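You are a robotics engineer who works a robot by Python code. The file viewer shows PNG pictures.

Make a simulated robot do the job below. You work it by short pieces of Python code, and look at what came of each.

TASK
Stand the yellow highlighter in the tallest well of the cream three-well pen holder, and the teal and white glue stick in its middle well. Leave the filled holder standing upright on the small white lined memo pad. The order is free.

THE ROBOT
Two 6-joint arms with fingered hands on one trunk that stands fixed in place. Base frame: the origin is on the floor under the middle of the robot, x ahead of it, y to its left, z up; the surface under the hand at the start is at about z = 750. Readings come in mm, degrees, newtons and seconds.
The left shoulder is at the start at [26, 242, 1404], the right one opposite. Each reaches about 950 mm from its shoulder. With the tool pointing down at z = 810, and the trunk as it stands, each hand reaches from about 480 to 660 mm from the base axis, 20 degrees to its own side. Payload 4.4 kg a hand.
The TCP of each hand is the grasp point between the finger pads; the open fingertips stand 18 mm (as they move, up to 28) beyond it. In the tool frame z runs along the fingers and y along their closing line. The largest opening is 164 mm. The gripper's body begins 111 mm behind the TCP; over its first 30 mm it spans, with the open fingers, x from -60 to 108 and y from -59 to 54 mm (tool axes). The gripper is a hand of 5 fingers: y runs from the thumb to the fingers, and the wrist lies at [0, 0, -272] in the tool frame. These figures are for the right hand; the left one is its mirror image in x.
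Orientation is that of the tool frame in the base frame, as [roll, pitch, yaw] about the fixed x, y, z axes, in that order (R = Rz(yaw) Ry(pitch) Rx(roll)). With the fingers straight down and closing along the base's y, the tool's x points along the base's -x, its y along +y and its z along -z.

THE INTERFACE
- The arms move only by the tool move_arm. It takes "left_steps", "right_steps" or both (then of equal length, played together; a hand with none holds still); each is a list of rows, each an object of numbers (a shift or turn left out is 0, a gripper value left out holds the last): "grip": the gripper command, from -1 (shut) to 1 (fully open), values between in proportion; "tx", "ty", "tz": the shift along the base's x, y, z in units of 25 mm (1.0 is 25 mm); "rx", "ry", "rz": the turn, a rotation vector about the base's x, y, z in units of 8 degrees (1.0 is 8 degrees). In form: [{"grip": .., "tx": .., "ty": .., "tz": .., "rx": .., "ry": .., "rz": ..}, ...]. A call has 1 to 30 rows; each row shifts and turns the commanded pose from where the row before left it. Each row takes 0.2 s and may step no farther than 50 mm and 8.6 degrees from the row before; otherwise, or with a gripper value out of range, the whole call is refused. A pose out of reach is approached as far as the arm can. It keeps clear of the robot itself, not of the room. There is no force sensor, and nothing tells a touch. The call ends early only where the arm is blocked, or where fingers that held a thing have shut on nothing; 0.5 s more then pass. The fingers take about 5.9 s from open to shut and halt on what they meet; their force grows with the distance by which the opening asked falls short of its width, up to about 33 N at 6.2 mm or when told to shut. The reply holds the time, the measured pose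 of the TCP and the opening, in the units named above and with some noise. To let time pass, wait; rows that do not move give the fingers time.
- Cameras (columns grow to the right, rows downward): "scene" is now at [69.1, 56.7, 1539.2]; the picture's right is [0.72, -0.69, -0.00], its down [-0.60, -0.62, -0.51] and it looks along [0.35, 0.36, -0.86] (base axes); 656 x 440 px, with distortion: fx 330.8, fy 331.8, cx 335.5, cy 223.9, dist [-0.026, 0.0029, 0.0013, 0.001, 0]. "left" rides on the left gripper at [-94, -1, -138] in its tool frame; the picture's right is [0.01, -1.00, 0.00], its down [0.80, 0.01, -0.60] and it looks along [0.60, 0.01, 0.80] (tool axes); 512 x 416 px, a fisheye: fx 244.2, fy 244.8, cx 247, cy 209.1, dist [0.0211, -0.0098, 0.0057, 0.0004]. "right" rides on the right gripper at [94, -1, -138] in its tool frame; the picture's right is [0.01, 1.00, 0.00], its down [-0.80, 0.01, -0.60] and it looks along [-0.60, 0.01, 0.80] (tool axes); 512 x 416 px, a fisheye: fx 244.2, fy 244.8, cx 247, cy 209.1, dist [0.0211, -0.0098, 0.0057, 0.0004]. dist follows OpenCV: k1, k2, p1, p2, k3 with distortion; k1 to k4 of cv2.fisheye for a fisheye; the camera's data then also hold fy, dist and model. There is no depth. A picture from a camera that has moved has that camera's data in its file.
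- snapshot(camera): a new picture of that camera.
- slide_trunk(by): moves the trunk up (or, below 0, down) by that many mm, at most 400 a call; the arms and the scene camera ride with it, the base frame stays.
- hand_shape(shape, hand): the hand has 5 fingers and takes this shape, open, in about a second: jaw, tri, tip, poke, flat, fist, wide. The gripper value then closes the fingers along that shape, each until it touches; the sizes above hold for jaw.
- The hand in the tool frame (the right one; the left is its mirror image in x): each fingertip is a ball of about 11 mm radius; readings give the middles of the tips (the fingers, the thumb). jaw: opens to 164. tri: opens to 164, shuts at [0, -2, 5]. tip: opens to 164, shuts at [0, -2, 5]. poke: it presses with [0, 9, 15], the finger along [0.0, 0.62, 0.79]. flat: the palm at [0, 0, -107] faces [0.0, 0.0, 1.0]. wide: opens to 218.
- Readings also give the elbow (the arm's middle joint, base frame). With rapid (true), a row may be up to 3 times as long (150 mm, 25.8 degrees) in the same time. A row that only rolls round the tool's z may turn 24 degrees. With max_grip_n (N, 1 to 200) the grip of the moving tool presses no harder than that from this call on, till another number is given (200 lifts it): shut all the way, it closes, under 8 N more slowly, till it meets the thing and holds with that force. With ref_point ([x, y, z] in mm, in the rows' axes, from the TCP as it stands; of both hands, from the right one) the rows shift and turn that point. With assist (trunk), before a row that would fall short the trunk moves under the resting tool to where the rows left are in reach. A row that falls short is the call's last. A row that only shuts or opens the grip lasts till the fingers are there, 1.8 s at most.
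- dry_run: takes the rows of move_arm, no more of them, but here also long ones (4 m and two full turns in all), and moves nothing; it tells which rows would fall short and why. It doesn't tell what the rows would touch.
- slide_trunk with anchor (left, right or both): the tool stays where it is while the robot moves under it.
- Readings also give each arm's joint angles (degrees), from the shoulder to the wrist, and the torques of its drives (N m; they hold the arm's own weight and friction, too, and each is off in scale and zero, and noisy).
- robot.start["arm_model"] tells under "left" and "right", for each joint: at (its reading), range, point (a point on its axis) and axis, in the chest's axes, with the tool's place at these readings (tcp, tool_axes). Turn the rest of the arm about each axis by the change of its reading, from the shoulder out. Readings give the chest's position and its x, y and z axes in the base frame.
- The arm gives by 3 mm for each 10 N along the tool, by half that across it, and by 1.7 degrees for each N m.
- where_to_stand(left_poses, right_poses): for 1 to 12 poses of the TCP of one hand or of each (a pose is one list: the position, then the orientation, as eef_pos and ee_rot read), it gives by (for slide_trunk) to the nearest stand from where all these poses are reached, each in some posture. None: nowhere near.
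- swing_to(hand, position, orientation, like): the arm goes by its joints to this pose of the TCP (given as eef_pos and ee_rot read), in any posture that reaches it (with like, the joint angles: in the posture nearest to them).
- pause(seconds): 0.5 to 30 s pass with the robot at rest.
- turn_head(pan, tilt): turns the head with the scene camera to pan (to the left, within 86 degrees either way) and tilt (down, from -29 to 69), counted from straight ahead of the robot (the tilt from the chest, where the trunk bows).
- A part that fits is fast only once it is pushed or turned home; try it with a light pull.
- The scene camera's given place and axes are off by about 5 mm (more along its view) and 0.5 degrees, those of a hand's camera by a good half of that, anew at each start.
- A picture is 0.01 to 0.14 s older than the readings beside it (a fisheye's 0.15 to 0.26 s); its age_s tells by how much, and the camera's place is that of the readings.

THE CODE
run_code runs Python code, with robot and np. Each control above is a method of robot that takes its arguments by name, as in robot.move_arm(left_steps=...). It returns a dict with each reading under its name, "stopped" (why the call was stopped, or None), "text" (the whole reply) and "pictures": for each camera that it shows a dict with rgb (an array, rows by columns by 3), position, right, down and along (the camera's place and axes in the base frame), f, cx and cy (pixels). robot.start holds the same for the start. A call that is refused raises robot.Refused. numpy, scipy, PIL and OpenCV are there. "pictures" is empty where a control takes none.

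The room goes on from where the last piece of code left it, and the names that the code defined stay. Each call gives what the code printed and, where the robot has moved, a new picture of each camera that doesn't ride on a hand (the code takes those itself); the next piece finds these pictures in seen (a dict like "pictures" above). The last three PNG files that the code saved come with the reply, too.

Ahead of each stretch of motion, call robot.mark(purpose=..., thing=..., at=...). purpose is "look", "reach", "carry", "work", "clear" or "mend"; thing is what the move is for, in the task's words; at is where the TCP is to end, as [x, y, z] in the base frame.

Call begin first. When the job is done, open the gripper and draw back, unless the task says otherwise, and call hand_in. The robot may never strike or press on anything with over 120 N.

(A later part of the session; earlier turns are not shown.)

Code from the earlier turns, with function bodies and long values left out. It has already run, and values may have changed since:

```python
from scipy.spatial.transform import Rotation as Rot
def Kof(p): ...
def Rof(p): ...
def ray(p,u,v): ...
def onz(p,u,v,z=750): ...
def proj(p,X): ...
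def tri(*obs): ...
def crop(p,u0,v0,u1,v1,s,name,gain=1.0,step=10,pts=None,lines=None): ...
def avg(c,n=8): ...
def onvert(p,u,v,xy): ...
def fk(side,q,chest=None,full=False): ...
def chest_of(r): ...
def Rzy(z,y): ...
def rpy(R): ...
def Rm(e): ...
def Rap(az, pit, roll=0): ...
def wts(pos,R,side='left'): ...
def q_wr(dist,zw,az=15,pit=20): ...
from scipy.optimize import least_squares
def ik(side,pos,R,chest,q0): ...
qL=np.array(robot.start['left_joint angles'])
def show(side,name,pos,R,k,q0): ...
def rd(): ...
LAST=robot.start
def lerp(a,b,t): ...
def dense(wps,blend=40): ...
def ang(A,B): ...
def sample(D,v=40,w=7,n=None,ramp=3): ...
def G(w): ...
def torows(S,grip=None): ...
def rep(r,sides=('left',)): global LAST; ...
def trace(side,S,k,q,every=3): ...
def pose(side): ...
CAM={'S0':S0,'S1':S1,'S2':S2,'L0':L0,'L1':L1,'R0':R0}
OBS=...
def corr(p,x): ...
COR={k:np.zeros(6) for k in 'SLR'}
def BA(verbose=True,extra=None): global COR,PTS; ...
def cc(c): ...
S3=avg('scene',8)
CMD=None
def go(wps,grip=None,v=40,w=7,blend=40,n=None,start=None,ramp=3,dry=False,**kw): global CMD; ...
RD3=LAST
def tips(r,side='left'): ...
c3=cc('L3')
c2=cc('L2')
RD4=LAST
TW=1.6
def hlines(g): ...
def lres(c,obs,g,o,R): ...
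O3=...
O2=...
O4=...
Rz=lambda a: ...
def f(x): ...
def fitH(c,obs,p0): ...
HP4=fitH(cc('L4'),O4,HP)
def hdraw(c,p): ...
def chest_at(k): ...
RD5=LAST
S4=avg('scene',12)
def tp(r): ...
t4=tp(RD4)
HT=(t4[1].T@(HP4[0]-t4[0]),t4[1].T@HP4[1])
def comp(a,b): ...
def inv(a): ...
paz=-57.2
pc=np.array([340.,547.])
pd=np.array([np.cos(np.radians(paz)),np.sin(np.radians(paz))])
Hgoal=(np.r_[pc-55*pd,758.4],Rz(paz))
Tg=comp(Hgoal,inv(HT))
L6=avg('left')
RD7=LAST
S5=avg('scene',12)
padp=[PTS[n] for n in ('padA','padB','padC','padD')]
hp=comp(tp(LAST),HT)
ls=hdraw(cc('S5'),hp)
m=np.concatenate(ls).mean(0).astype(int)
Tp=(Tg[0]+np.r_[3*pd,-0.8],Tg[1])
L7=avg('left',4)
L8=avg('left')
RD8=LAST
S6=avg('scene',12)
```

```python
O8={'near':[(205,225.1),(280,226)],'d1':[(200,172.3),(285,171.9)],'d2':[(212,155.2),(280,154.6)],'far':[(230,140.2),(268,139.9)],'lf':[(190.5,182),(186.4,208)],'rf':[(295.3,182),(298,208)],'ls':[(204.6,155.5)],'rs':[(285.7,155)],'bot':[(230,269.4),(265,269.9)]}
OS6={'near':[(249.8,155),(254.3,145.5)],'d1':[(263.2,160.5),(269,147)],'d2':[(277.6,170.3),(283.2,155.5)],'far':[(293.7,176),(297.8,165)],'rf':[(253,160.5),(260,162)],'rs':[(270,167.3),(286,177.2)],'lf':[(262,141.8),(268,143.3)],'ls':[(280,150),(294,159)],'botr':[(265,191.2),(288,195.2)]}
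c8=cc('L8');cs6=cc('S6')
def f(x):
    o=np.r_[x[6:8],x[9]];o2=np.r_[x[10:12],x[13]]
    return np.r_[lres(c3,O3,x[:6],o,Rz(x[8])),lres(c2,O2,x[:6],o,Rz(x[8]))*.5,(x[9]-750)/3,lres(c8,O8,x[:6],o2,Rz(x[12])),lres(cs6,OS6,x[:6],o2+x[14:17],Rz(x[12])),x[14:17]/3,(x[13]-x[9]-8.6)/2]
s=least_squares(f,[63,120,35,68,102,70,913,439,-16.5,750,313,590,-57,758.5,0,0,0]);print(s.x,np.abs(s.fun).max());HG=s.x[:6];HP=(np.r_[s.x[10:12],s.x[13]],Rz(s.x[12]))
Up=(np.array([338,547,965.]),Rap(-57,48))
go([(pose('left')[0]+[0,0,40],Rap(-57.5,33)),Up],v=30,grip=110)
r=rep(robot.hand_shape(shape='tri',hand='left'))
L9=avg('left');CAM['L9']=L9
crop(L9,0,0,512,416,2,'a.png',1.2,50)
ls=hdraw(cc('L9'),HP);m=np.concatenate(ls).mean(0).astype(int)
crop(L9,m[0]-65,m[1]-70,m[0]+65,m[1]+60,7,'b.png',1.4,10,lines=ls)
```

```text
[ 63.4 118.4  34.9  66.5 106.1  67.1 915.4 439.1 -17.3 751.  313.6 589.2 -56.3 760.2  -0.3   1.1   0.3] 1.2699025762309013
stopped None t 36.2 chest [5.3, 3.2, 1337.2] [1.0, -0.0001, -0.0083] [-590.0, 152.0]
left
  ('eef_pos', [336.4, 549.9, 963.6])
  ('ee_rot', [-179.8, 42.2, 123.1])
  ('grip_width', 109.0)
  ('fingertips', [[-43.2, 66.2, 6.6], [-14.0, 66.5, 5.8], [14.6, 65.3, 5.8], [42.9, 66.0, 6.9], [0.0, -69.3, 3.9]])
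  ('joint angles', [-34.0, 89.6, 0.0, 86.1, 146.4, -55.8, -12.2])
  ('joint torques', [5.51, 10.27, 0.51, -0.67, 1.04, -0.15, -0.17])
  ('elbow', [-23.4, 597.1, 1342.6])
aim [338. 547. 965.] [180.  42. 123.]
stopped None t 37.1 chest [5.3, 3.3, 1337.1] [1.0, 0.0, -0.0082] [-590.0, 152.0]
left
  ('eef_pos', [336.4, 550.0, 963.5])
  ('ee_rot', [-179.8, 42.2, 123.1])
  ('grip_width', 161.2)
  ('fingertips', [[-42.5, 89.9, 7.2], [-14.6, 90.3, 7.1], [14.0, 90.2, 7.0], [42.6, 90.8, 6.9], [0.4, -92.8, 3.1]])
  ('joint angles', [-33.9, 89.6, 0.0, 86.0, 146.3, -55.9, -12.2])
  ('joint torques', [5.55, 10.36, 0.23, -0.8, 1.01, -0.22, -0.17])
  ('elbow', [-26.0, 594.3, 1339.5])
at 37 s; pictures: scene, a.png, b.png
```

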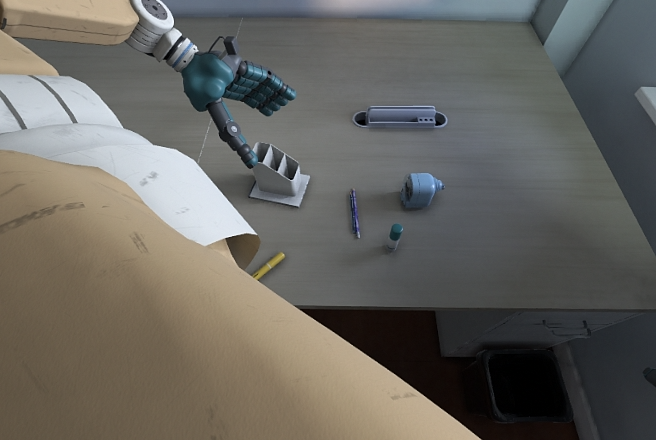

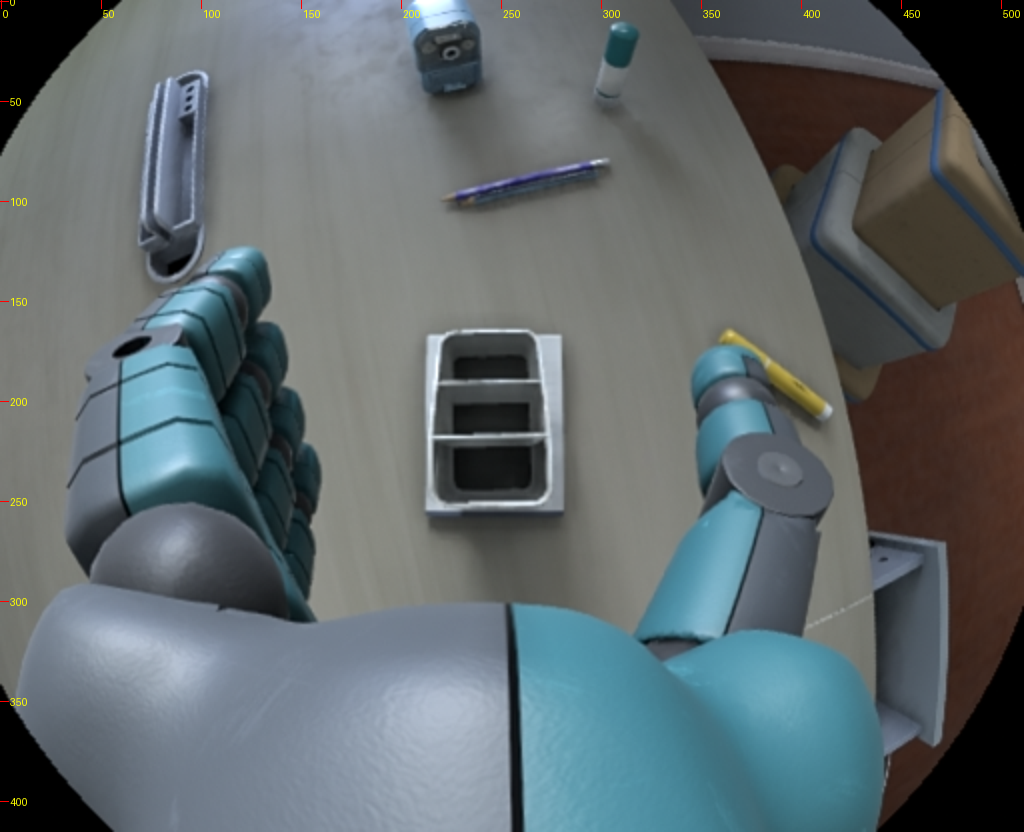

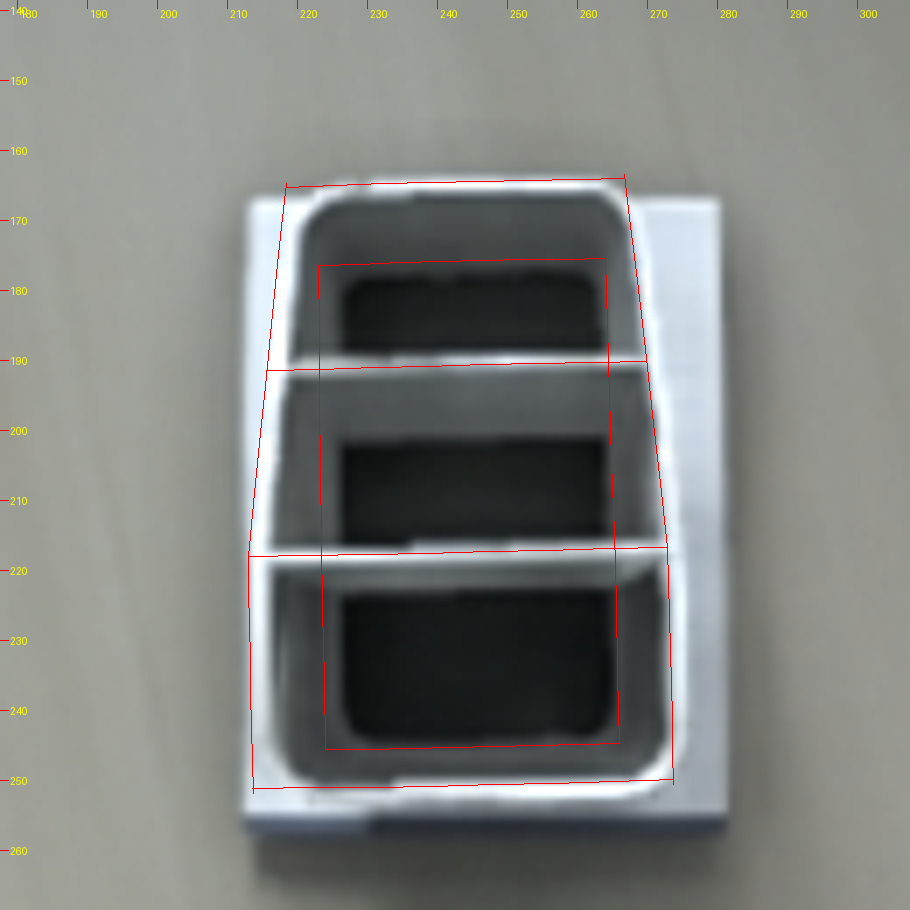

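```python
crop(L9,200,155,290,265,9,'a.png',1.0,5)
crop(L9,285,2,330,62,15,'b.png',1.3,5)
crop(S3,378,68,430,158,11,'c.png',1.7,5)
```

```text
at 37 s; pictures: a.png, b.png, c.png
```

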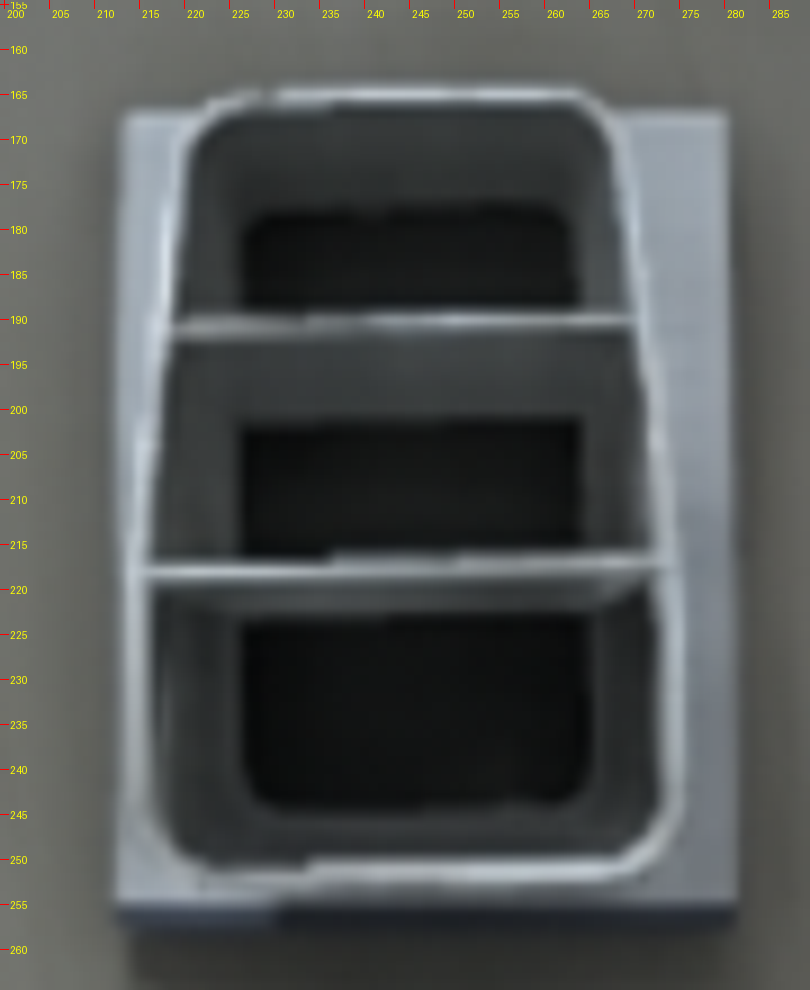

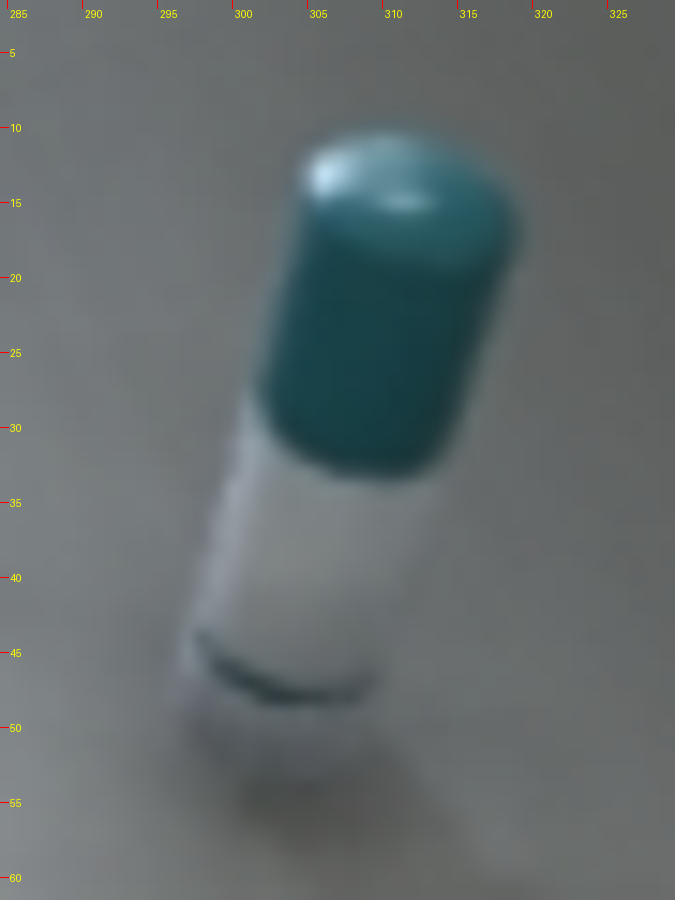

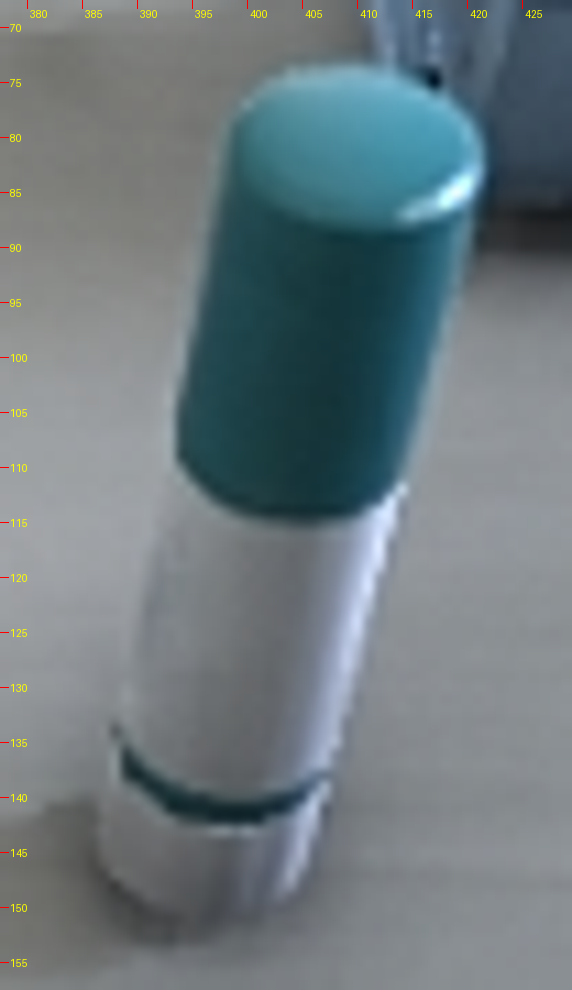

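```python
O9={'near':[(226,252),(263,251)],'d1':[(219,218),(269,216.8)],'d2':[(222,190.8),(266,190)],'far':[(233,165.4),(260,165)],'lf':[(214.6,222),(214.9,243)],'rf':[(274.1,222),(274.4,241)],'ls':[(218.3,181),(215.8,204)],'rs':[(269.6,180),(272.3,204)]}
OBS['glue']+=[('L9',311.7,15),('S3',409.9,81)]
OBS['padA']+=[('L9',212.3,255),('L8',195,282.5)];OBS['padD']+=[('L9',281.4,255),('L8',301,285.3)];OBS['padB']+=[('L9',212.9,166.8)];OBS['padC']+=[('L9',280.2,166.8)]
OBS['ridge2']+=[('L2',326.7,274)]
OBS['pen1']+=[('L6',223.7,106.8)]
for n in ('h1','h2','h3','h4'): OBS.pop(n,None)
LOBS=[('L2',O2,0,.5),('L3',O3,0,1),('L8',O8,1,1),('S6',OS6,1,.7),('L9',O9,1,1)]
def BA2():
    global COR,PTS,HG,HP
    names=list(OBS);X0=np.array([tri(*[(cc(c),u,v) for c,u,v in OBS[n]])[0] for n in names])
    cams=sorted({c for n in names for c,_,_ in OBS[n]}|{l[0] for l in LOBS})
    sig=np.r_[[4,4,6,.4,.4,.4],[2.2,2.2,3.3,.22,.22,.22]*2];n0=18+14;n1=n0+3*len(cams)
    def f(x):
        cs={k:x[6*i:6*i+6] for i,k in enumerate('SLR')};g=x[18:24];hp=[(x[24:27],Rz(x[27])),(x[28:31],Rz(x[31]))];dn=x[n0:n1].reshape(-1,3);X=x[n1:].reshape(-1,3)
        C={c:corr(CAM[c],cs[c[0]]+np.r_[dn[i],0,0,0]) for i,c in enumerate(cams)};out=[x[:18]/sig,dn.ravel()/.6,[(x[26]-750)/3,(x[30]-x[26]-8.6)/1,(X[:4,2].mean()-x[30])/.5]]
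        for n,Xi in zip(names,X):
            for c,u,v in OBS[n]: out.append((proj(C[c],Xi)[0]-[u,v])/0.45)
        for c,o,i,w in LOBS: out.append(lres(C[c],o,g,*hp[i])*w/.45)
        return np.concatenate(out)
    s=least_squares(f,np.r_[COR['S'],COR['L'],COR['R'],HG,915.4,439.1,750,-17.3,HP[0],-56.3,np.zeros(3*len(cams)),X0.ravel()],loss='soft_l1',x_scale='jac',max_nfev=40)
    x=s.x;COR={k:x[6*i:6*i+6] for i,k in enumerate('SLR')};PTS=dict(zip(names,x[n1:].reshape(-1,3)));HG=x[18:24];HP=(x[28:31],Rz(x[31]))
    sd=np.sqrt(np.diag(np.linalg.inv(s.jac.T@s.jac)))
    for i,k in enumerate(COR): print(k,np.round(COR[k],2).tolist(),np.round(sd[6*i:6*i+6],2).tolist())
    print('HG',HG,sd[18:24],'poses',x[24:32],sd[24:32]);print(dict(zip(cams,x[n0:n1].reshape(-1,3))))
    for i,n in enumerate(names): print(n,PTS[n],'sd',sd[n1+3*i:n1+3+3*i],[round(float(np.linalg.norm(proj(cc(c),PTS[n])[0]-[u,v])),1) for c,u,v in OBS[n]])
BA2()
def axdist(c,u,v,p,a):
    n=np.cross(ray(c,u,v),a);n/=np.linalg.norm(n);return (np.array(p)-c['position'])@n
print('glue radii',[round(axdist(cc('S3'),u,v,PTS['glue'],[0,0,1]),1) for u,v in ((395.3,95),(418.3,95),(389.5,125),(411,125))])
g=PTS['glue']
for pit in (90,86):
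    Rg=Rot.from_euler('y',-(90-pit),degrees=True).as_matrix()@Rap(0,90)
    go([(g+[0,0,60],Rg),(g+[0,0,-7],Rg)],dry=True)
```

```text
S [2.36, 1.61, -0.91, -0.14, -0.4, 0.11] [2.05, 2.69, 1.71, 0.14, 0.13, 0.19]
L [0.99, 2.06, -1.27, 0.08, -0.03, -0.04] [1.32, 1.41, 1.62, 0.14, 0.15, 0.17]
R [0.28, 0.35, 0.1, 0.02, -0.01, -0.04] [2.02, 1.97, 2.5, 0.2, 0.2, 0.19]
HG [ 63.4 118.7  35.1  67.  106.   67.6] [0.4 1.1 0.3 0.7 0.9 1.3] poses [914.  438.2 750.6 -17.4 312.3 589.7 759.4 -56.4] [1.4 1.3 1.3 0.4 1.2 1.3 1.3 0.3]
{'L0': array([ 0.1, -0. ,  0. ]), 'L1': array([-0. , -0.1, -0. ]), 'L2': array([-0.5, -0.2,  0.2]), 'L3': array([ 0.5,  0.4, -0.2]), 'L6': array([ 0.6, -0.3, -0.1]), 'L8': array([0.1, 0.6, 0.1]), 'L9': array([-1.3, -0. , -0.1]), 'R0': array([0., 0., 0.]), 'S0': array([ 0.1, -0.2,  0. ]), 'S2': array([ 0. ,  0.1, -0. ]), 'S3': array([-0.,  0.,  0.]), 'S6': array([-0. ,  0.2,  0. ])}
padA [347.3 629.9 759.4] sd [1.1 1.4 1.5] [0.3, 0.1, 0.2, 0.9, 0.4]
padB [421.5 514.8 758.2] sd [1.  1.3 1.4] [0.4, 0.2, 0.3, 0.8]
padC [332.4 458.2 759.4] sd [1.1 1.3 1.4] [0.5, 0.2, 0.2, 1.0]
padD [259.  573.3 760. ] sd [1.2 1.3 1.5] [0.6, 0.5, 0.3, 1.0, 0.8]
pen1 [481.7 406.2 755.7] sd [1.3 1.5 1.7] [0.2, 0.7, 0.1, 1.1]
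pen2 [378.8 287.2 754.8] sd [1.4 1.6 2. ] [0.1, 0.1]
glue [419.3 215.4 845. ] sd [1.4 1.6 1.5] [0.2, 0.1, 0.1, 0.8, 0.0]
hlend [216.3 381.3 757. ] sd [1.3 1.5 1.7] [0.1, 0.1, 0.1]
ridge1 [843.7 418.9 796.4] sd [2.3 1.8 3.5] [0.4, 0.1]
ridge2 [854.5 429.3 796.7] sd [2.  1.7 3.3] [0.2, 0.3, 0.6]
hole [816.7 422.6 772.4] sd [2.  1.7 3.4] [0.2, 0.0]
hole2 [804.8 433.6 772.3] sd [2.  1.7 3.4] [0.1, 0.1]
glue radii [np.float64(12.5), np.float64(-12.3), np.float64(12.8), np.float64(-12.8)]
14 rows left hand would fall short: row 10, 11, 12 (row 10: joint 5 at its end (1 is at the shoulder); short by 27.0 mm and 6.0 degrees; the last pose is in reach with the trunk moved by 50.0 mm; with assist the robot looks for a place from which the rows are in reach)
left fingertips at the last pose, as now bent (base frame): [[463.0, 303.0, 832.0], [434.0, 303.0, 832.0], [406.0, 303.0, 832.0], [377.0, 303.0, 832.0], [420.0, 120.0, 835.0]]
 0 [336.4 550.  963.5]  [-29.   85.5   0.   83.5 139.9 -59.4  -8.4] err 0.0 elbow [ -30.9  590.9 1315.7] wrist [ 237.5  703.6 1164.9]
 2 [344.2 518.5 958. ]  [-32.7  89.4   0.   93.4 137.3 -48.5   3.1] err 0.0 elbow [ -28.1  592.  1339.7] wrist [ 245.4  656.  1170.7]
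 4 [359.8 455.4 947. ]  [-28.5  87.3   0.  109.2 107.2 -42.2  45.6] err 0.0 elbow [ -24.7  592.1 1325.1] wrist [ 267.7  560.3 1180.3]
 6 [375.5 392.3 935.9]  [-13.7  68.    0.  119.6  73.4 -67.2  82.3] err 0.0 elbow [ -12.5  567.8 1206.7] wrist [ 298.2  465.1 1186.3]
 8 [391.1 329.3 924.9]  [ -0.1  41.3   0.  123.3  50.3 -99.7  95.9] err 0.0 elbow [  46.   473.6 1073.6] wrist [ 336.1  372.3 1187.7]
10 [406.7 266.2 913.9]  [   6.9   19.9    0.   119.8   28.6 -115.    97.8] err 21.0 elbow [  90.8  358.7 1012.4] wrist [ 371.2  301.9 1172.6]
12 [419.3 215.6 875.6]  [   9.6   -1.4    0.   109.8   -1.2 -115.    92.4] err 29.9 elbow [105.4 228.9 994.8] wrist [ 405.7  215.1 1125.5]
14 [419.3 215.4 838. ]  [  10.4   -0.8    0.   105.5   -0.4 -115.    93. ] err 2.8 elbow [110.5 232.  995.9] wrist [ 418.2  215.5 1107.8]
13 rows left hand would fall short: row 9, 10 (row 9: joint 5 at its end (1 is at the shoulder); short by 8.0 mm and 2.0 degrees; another posture of the arm reaches the last pose; with assist the robot looks for a place from which the rows are in reach)
left fingertips at the last pose, as now bent (base frame): [[464.0, 303.0, 835.0], [435.0, 303.0, 833.0], [407.0, 303.0, 831.0], [379.0, 303.0, 829.0], [421.0, 120.0, 835.0]]
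 0 [336.4 550.  963.5]  [-29.   85.5   0.   83.5 139.9 -59.4  -8.4] err 0.0 elbow [ -30.9  590.9 1315.7] wrist [ 237.5  703.6 1164.9]
 2 [345.  515.4 957.5]  [-33.2  89.7   0.   94.2 137.4 -47.3   3.7] err 0.0 elbow [ -28.2  592.  1341.4] wrist [ 244.8  652.  1170.2]
 4 [362.1 446.3 945.4]  [-28.1  86.1   0.  111.2 102.7 -41.6  51. ] err 0.0 elbow [ -26.8  591.6 1318.6] wrist [ 266.4  547.9 1178.7]
 6 [379.2 377.1 933.3]  [-12.3  63.3   0.  121.9  67.7 -71.   87.3] err 0.0 elbow [ -10.8  556.1 1180.4] wrist [ 297.4  444.4 1183.7]
 8 [396.4 307.9 921.2]  [   1.3   33.2    0.   124.8   41.6 -104.9   97.4] err 0.0 elbow [  54.5  433.7 1044. ] wrist [ 336.8  343.4 1184.1]
10 [413.5 238.8 907.4]  [   6.6    8.2    0.   119.3   12.6 -115.    94.4] err 27.2 elbow [ 88.8 289.3 994.5] wrist [ 371.5  259.8 1157.8]
12 [419.3 215.4 851.3]  [   8.6   -1.8    0.   110.5   -1.8 -114.6   92. ] err 0.0 elbow [ 99.3 227.  993.4] wrist [ 400.3  215.5 1122.6]
13 [419.3 215.4 838. ]  [   7.8   -2.     0.   108.9   -2.  -112.3   91.7] err 0.0 elbow [ 94.3 225.7 992.3] wrist [ 400.3  215.5 1109.3]
at 37 s; pictures: scene
```

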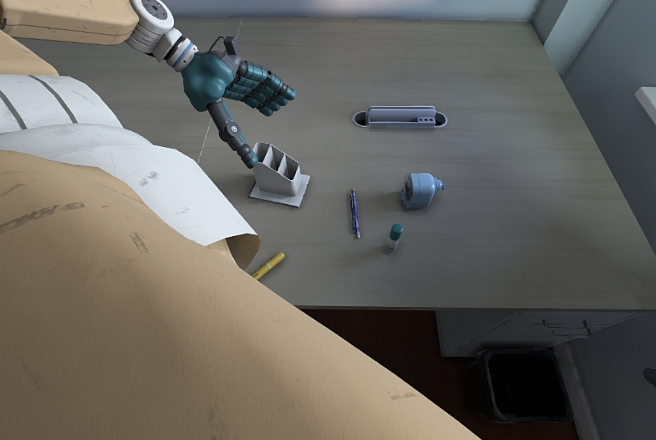

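```python
hd=HP[1][:,0];hl_=HP[1][:,1]
MID=HP[0]+hd*(HG[2]+HG[3])/2;TALL=HP[0]+hd*(HG[2]+TW/2)/2;print(MID,TALL)
for k in (20,):
    for dz in (-7,60,150): show('left','glue',g+[0,0,dz],Rap(0,90),k,qL)
    for z in (900,990): show('left','glue ins',[*MID[:2],z],Rap(33.6,90),k,qL)
    for z in (768,860): show('left','hl',[192,381,z],Rap(0,90),k,qL)
    for az in (0,15,30):
        for z in (906,1000): show('left','hl ins %d'%az,[*TALL[:2],z],Rap(az,0),k,[-30,36,0,66,12,52,117])
robot.mark(purpose='reach',thing='teal and white glue stick',at=(g+[0,0,-7]).tolist())
r=rep(robot.slide_trunk(by=85,anchor='left'))
Rg=Rap(0,90)
go([(g+[0,0,45],Rg)],dry=True)
```

```text
[340.6 547.2 759.4] [322.3 574.8 759.4]
glue 20 [   7.    -1.5    0.    94.5   -1.2 -101.1   92. ] err 0.0 elbow [  93.4  227.6 1077.1] wrist [ 419.3  215.5 1109.9]
glue 20 [   9.1   -0.9    0.   103.9   -0.5 -112.6   92.6] err 0.0 elbow [ 106.5  230.1 1079.9] wrist [ 419.3  215.5 1176.9]
glue 20 [   8.    -3.6    0.   114.8   -4.7 -115.    90.4] err 54.2 elbow [  98.9  214.1 1078.9] wrist [ 391.1  207.9 1227.4]
glue ins 20 [ -6.3  53.8   0.   92.7  53.9 -85.5 123.9] err 0.0 elbow [  16.5  523.9 1215.5] wrist [ 340.6  547.3 1171.9]
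glue ins 20 [ -8.3  68.4   0.  101.8  67.7 -86.5 132.1] err 0.0 elbow [  14.9  567.1 1293.8] wrist [ 340.6  547.3 1261.9]
hl 20 [-27.3  21.6   0.  107.7  21.7 -80.4  88.4] err 0.0 elbow [-124.6  360.8 1122.7] wrist [ 192.   381.1 1039.9]
hl 20 [-29.6  31.6   0.  123.6  29.8 -90.6  98.5] err 0.0 elbow [-133.3  414.4 1155.1] wrist [ 192.   381.1 1131.9]
hl ins 0 20 [-25.6  34.9   0.   59.1   9.2  55.8 118.3] err 0.0 elbow [-107.7  434.3 1156.4] wrist [ 50.4 574.8 906. ]
hl ins 0 20 [-38.4  44.8   0.   83.5  24.3  44.2 111.7] err 0.0 elbow [-164.1  471.4 1225.3] wrist [  50.4  574.8 1000. ]
hl ins 15 20 [-29.7  29.    0.   71.4  28.   44.   98.4] err 0.0 elbow [-135.9  400.1 1147.5] wrist [ 59.6 504.5 906. ]
hl ins 15 20 [-40.4  37.9   0.   93.9  48.   35.4  84.4] err 0.0 elbow [-185.1  436.3 1207.2] wrist [  59.6  504.5 1000. ]
hl ins 30 20 [-29.8  21.9   0.   78.9  50.3  40.5  72.6] err 0.0 elbow [-139.6  360.5 1129.7] wrist [ 86.7 438.9 906. ]
hl ins 30 20 [-38.8  28.8   0.  100.8  72.8  35.4  52.9] err 0.0 elbow [-186.6  390.6 1174.4] wrist [  86.7  438.9 1000. ]
stopped None t 38.9 chest [4.0, 4.3, 1422.5] [1.0, 0.0, -0.0039] [-675.0, 67.0]
left
  ('eef_pos', [336.1, 549.2, 964.0])
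  ('ee_rot', [-179.8, 42.3, 123.1])
  ('grip_width', 164.0)
  ('fingertips', [[-43.5, 93.2, 6.7], [-14.1, 92.9, 5.9], [13.7, 92.3, 6.2], [43.5, 93.1, 6.4], [0.6, -97.4, 2.2]])
  ('joint angles', [-21.0, 69.9, 0.0, 77.4, 122.7, -63.9, -7.2])
  ('joint torques', [5.19, 12.25, 0.38, 2.67, 1.1, 0.03, -0.09])
  ('elbow', [-35.3, 575.6, 1306.6])
12 rows every row is in reach
left fingertips at the last pose, as now bent (base frame): [[462.0, 308.0, 884.0], [433.0, 308.0, 884.0], [405.0, 308.0, 884.0], [376.0, 308.0, 884.0], [419.0, 118.0, 887.0]]
 0 [336.1 549.2 964. ]  [-18.1  68.    0.   74.7 120.3 -66.1  -6.8] err 0.0 elbow [ -31.9  568.1 1295.1] wrist [ 237.   703.1 1165.1]
 2 [344.4 515.8 956.6]  [-21.   68.1   0.   85.7 112.4 -58.    8.9] err 0.0 elbow [ -43.9  567.4 1297.8] wrist [ 245.5  652.7 1169.8]
 4 [361.1 449.1 941.8]  [-19.4  61.9   0.  101.9  84.4 -56.9  46.2] err 0.0 elbow [ -46.5  551.3 1263. ] wrist [ 269.8  551.2 1176.7]
 6 [377.7 382.3 927. ]  [-11.7  45.9   0.  111.1  56.8 -75.1  73.1] err 0.0 elbow [ -21.6  495.  1179.3] wrist [ 303.2  450.5 1179.5]
 8 [394.4 315.5 912.2]  [ -2.9  24.7   0.  112.8  32.3 -96.3  83.9] err 0.0 elbow [  27.8  389.2 1102.1] wrist [ 344.8  352.8 1177. ]
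10 [411.  248.8 897.4]  [   5.1    5.6    0.   106.7    8.4 -107.8   88.6] err 0.0 elbow [  78.9  274.6 1076.5] wrist [ 393.2  259.7 1168.5]
12 [419.3 215.4 890. ]  [   9.1   -1.4    0.   101.1   -1.1 -109.9   92.5] err 0.0 elbow [ 102.3  230.  1079.8] wrist [ 419.3  215.5 1161.9]
at 39 s; pictures: scene
```

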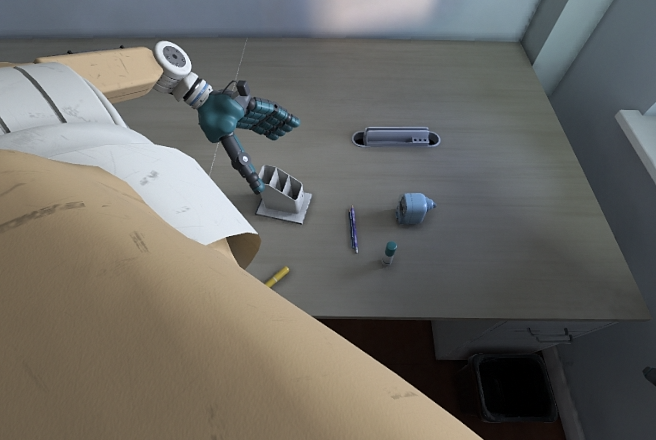

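```python
go([(g+[0,0,38],Rg)],grip=58,n=16)
L10=avg('left');CAM['L10']=L10;RD10=LAST
def cyl(c,p0,p1,r):
    p0=np.array(p0,float);p1=np.array(p1,float);a=p1-p0;a/=np.linalg.norm(a);n=np.cross(a,p0-c['position']);n/=np.linalg.norm(n);m=np.cross(a,n)
    t=np.linspace(0,2*np.pi,25)[:,None];ring=r*(np.cos(t)*n+np.sin(t)*m)
    return [proj(c,p0+ring),proj(c,p1+ring),proj(c,np.linspace(p0+r*n,p1+r*n,6)),proj(c,np.linspace(p0-r*n,p1-r*n,6))]
crop(L10,0,0,512,416,2,'a.png',1.3,50)
crop(L10,180,70,320,220,7,'b.png',1.4,10,lines=cyl(cc('L10'),g,[g[0],g[1],750],12.5),pts=proj(cc('L10'),tips(LAST)))
```

```text
stopped None t 43.2 chest [6.3, -1.8, 1422.9] [1.0, 0.0, -0.0051] [-675.0, 67.0]
left
  ('eef_pos', [419.5, 216.9, 884.1])
  ('ee_rot', [-180.0, -0.2, 179.8])
  ('grip_width', 57.4)
  ('fingertips', [[-43.1, 40.2, 6.3], [-13.5, 39.5, 7.2], [14.5, 40.3, 7.6], [42.9, 40.3, 7.1], [0.5, -43.0, 3.1]])
  ('joint angles', [7.8, -1.7, 0.0, 102.3, -1.5, -109.6, 91.8])
  ('joint torques', [17.42, -2.12, 0.45, 10.25, 0.05, 0.04, -0.12])
  ('elbow', [100.1, 231.1, 1078.8])
aim [419.3 215.4 883. ] [180.   0. 180.]
at 43 s; pictures: scene, a.png, b.png
```

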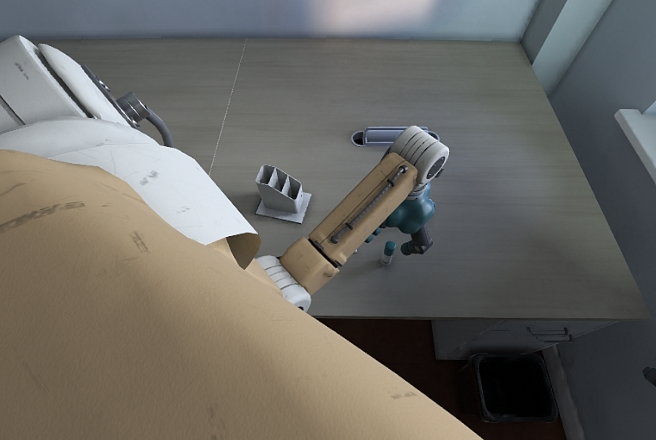

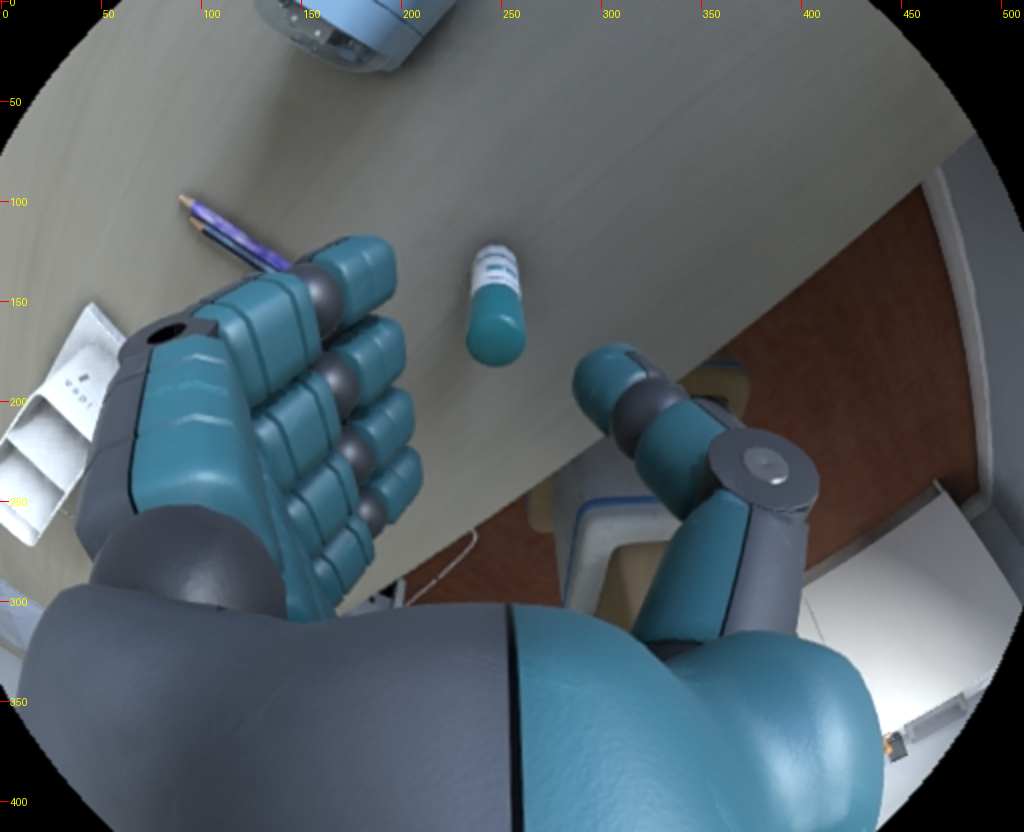

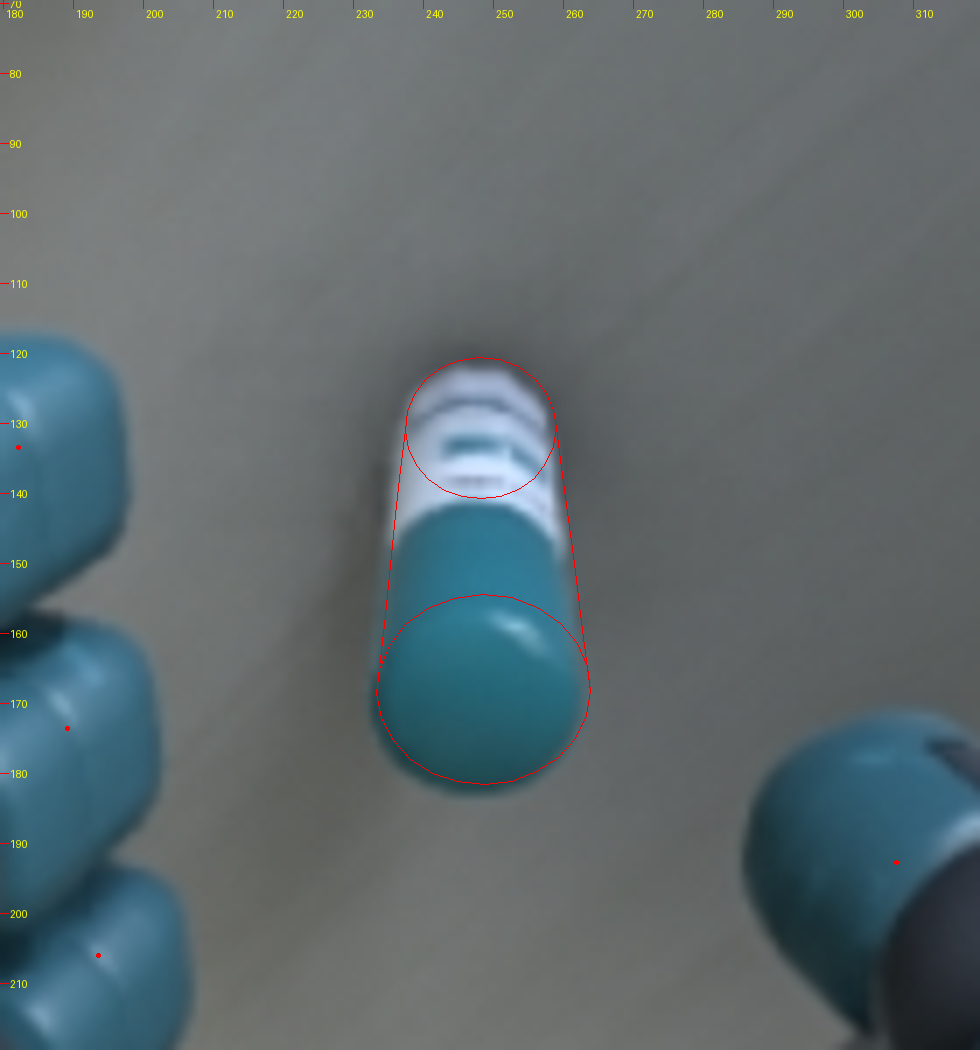

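```python
print(LAST['left_shape'])
g2=onz(cc('L10'),247.2,169.3,844.5);print(g2)
Tgl=(np.array([g2[0],g2[1]+0.3,837.5]),Rg)
go([Tgl],grip=42,v=14)
r=rep(robot.move_arm(left_steps=[{'grip':G(10)}],max_grip_n=14))
L11=avg('left');CAM['L11']=L11;RD11=LAST
crop(L11,170,90,320,260,6,'b.png',1.4,10,lines=cyl(cc('L11'),g2,[g2[0],g2[1],750],12.5),pts=proj(cc('L11'),tips(LAST)))
S7=avg('scene');crop(S7,350,200,440,280,10,'a.png',1.6,10)
```

```text
tri
[418.2 216.6 844.5]
stopped None t 44.9 chest [6.2, -2.0, 1422.9] [1.0, 0.0, -0.005] [-675.0, 67.0]
left
  ('eef_pos', [417.9, 217.0, 835.4])
  ('ee_rot', [180.0, -0.4, -179.7])
  ('grip_width', 40.9)
  ('fingertips', [[-43.1, 32.0, 6.4], [-13.8, 32.1, 6.6], [13.2, 32.1, 7.5], [43.1, 32.4, 7.1], [-0.3, -35.7, 3.0]])
  ('joint angles', [6.3, -2.0, 0.0, 95.6, -1.8, -101.7, 92.0])
  ('joint torques', [16.51, -1.53, 0.33, 10.72, 0.03, -0.01, -0.02])
  ('elbow', [89.3, 230.3, 1076.0])
aim [418.2 216.9 837.5] [180.   0. 180.]
stopped None t 46.9 chest [6.2, -2.0, 1422.9] [1.0, 0.0, -0.005] [-675.0, 67.0]
left
  ('eef_pos', [418.0, 213.8, 836.8])
  ('ee_rot', [179.9, -0.3, -179.6])
  ('grip_width', 16.0)
  ('fingertips', [[-42.8, 17.2, 6.7], [-13.7, 15.7, 5.5], [13.7, 16.9, 6.8], [43.7, 17.3, 6.5], [0.2, -22.1, 3.2]])
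  ('joint angles', [6.4, -2.2, 0.0, 95.6, -2.1, -101.8, 92.0])
  ('joint torques', [17.08, -2.45, 0.45, 10.88, 0.01, -0.06, -0.09])
  ('elbow', [88.2, 225.2, 1074.7])
at 47 s; pictures: scene, b.png, a.png
```

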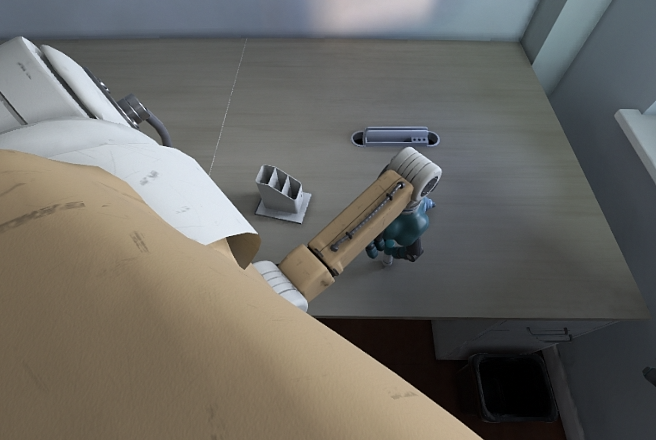

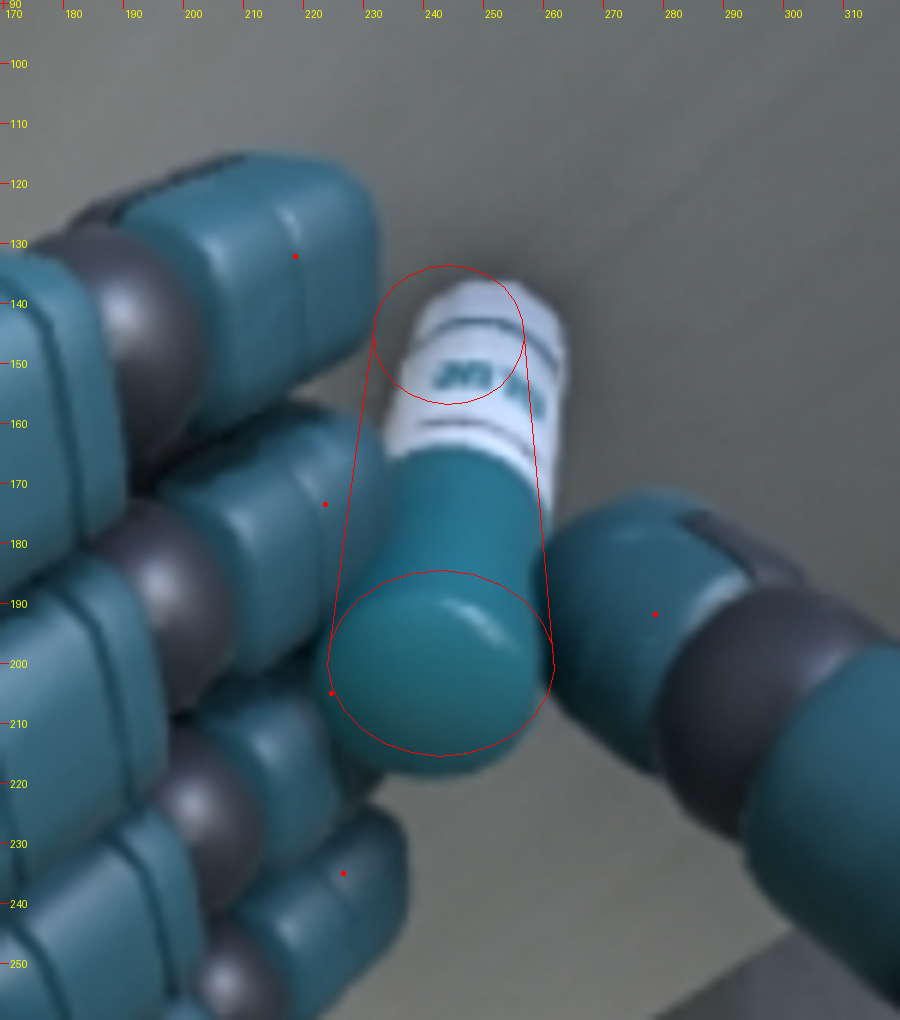

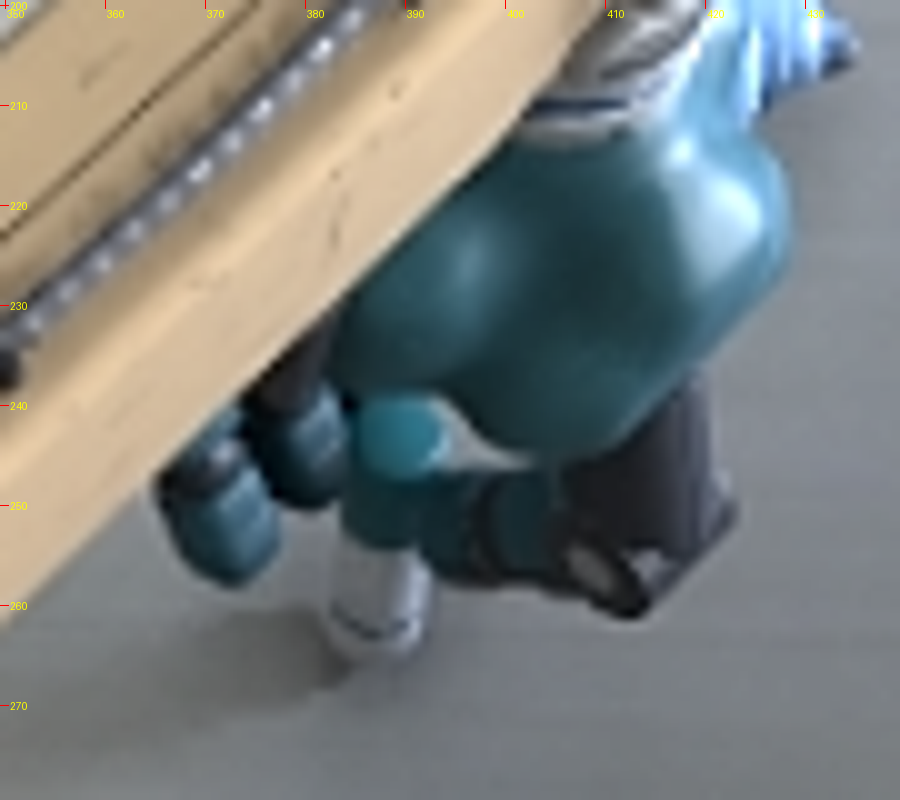

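```python
# camera in tool frame
def camT():
    Ps=[];Rs=[]
    for c,r in (('L3',RD3),('L4',RD4),('L5',RD5),('L6',RD7),('L8',RD8),('L10',RD10),('L11',RD11)):
        p,R=tp(r);q=cc(c);Ps.append(R.T@(q['position']-p));Rs.append(Rof(q)@R)
    q=dict(q);q['position']=np.mean(Ps,0);q['right'],q['down'],q['along']=Rot.from_matrix(Rs).mean().as_matrix();print(np.std(Ps,0));return q
CT=camT();print(CT['position'])
gt=onz(CT,241.3,203,-7.5);gb=onz(CT,250.6,147.3,86.5);print(gt,gb)
def align(a,b):
    a=a/np.linalg.norm(a);b=np.array(b,float);n=np.cross(a,b);s=np.linalg.norm(n)
    return Rot.from_rotvec(n/s*np.arctan2(s,a@b)).as_matrix()
def holdpose(top,bot,Rn,where):
    R=align(Rn@(bot-top),[0,0,-1])@Rn;return np.array(where)-R@bot,R
Hov=holdpose(gt,gb,Rap(33.6,90),[*MID[:2],890]);print(Hov[0],rpy(Hov[1]))
robot.mark(purpose='carry',thing='teal and white glue stick',at=(Hov[0]+[0,0,-76]).tolist())
p0=pose('left')
go([(p0[0]+[0,0,55],Rg),(np.array([368,470,978.]),lerp((p0[0],Rg),Hov,.8)[1]),Hov],v=34,blend=[30,35])
L12=avg('left');CAM['L12']=L12;RD12=LAST;S8=avg('scene',12);CAM['S8']=S8
t=tp(LAST);w=lambda x:t[0]+t[1]@x
crop(L12,170,70,330,240,6,'a.png',1.2,10,lines=cyl(CT,gt,gb,12.5)+hdraw(cc('L12'),HP))
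crop(L12,200,100,310,230,8,'b.png',1.2,10)
crop(S8,240,110,320,220,9,'c.png',1.3,10,lines=cyl(cc('S8'),w(gt),w(gb),12.5)+hdraw(cc('S8'),HP))
```

```text
[0.6 0.3 0.5]
[ -92.2   -1.3 -140. ]
[ 2.1  3.6 -7.5] [ 1.4 -3.9 86.5]
[344.  545.9 976.5] [175.4710216013133, -0.43214542252265115, -146.38291142666736]
stopped None t 50.3 chest [5.2, 1.0, 1422.1] [1.0, 0.0, -0.0044] [-675.0, 67.0]
left
  ('eef_pos', [342.6, 549.0, 976.0])
  ('ee_rot', [175.8, -0.2, -146.6])
  ('grip_width', 16.0)
  ('fingertips', [[-42.8, 17.2, 6.7], [-13.7, 15.7, 5.5], [13.7, 16.9, 6.8], [43.7, 17.3, 6.5], [0.2, -22.1, 3.2]])
  ('joint angles', [-5.6, 63.2, 0.0, 102.6, 59.8, -93.1, 133.0])
  ('joint torques', [12.03, 10.2, 0.2, 5.22, -0.1, -0.2, -0.12])
  ('elbow', [25.1, 559.4, 1262.8])
aim [344.  545.9 976.5] [ 175.5   -0.4 -146.4]
at 50 s; pictures: scene, a.png, b.png, c.png
```

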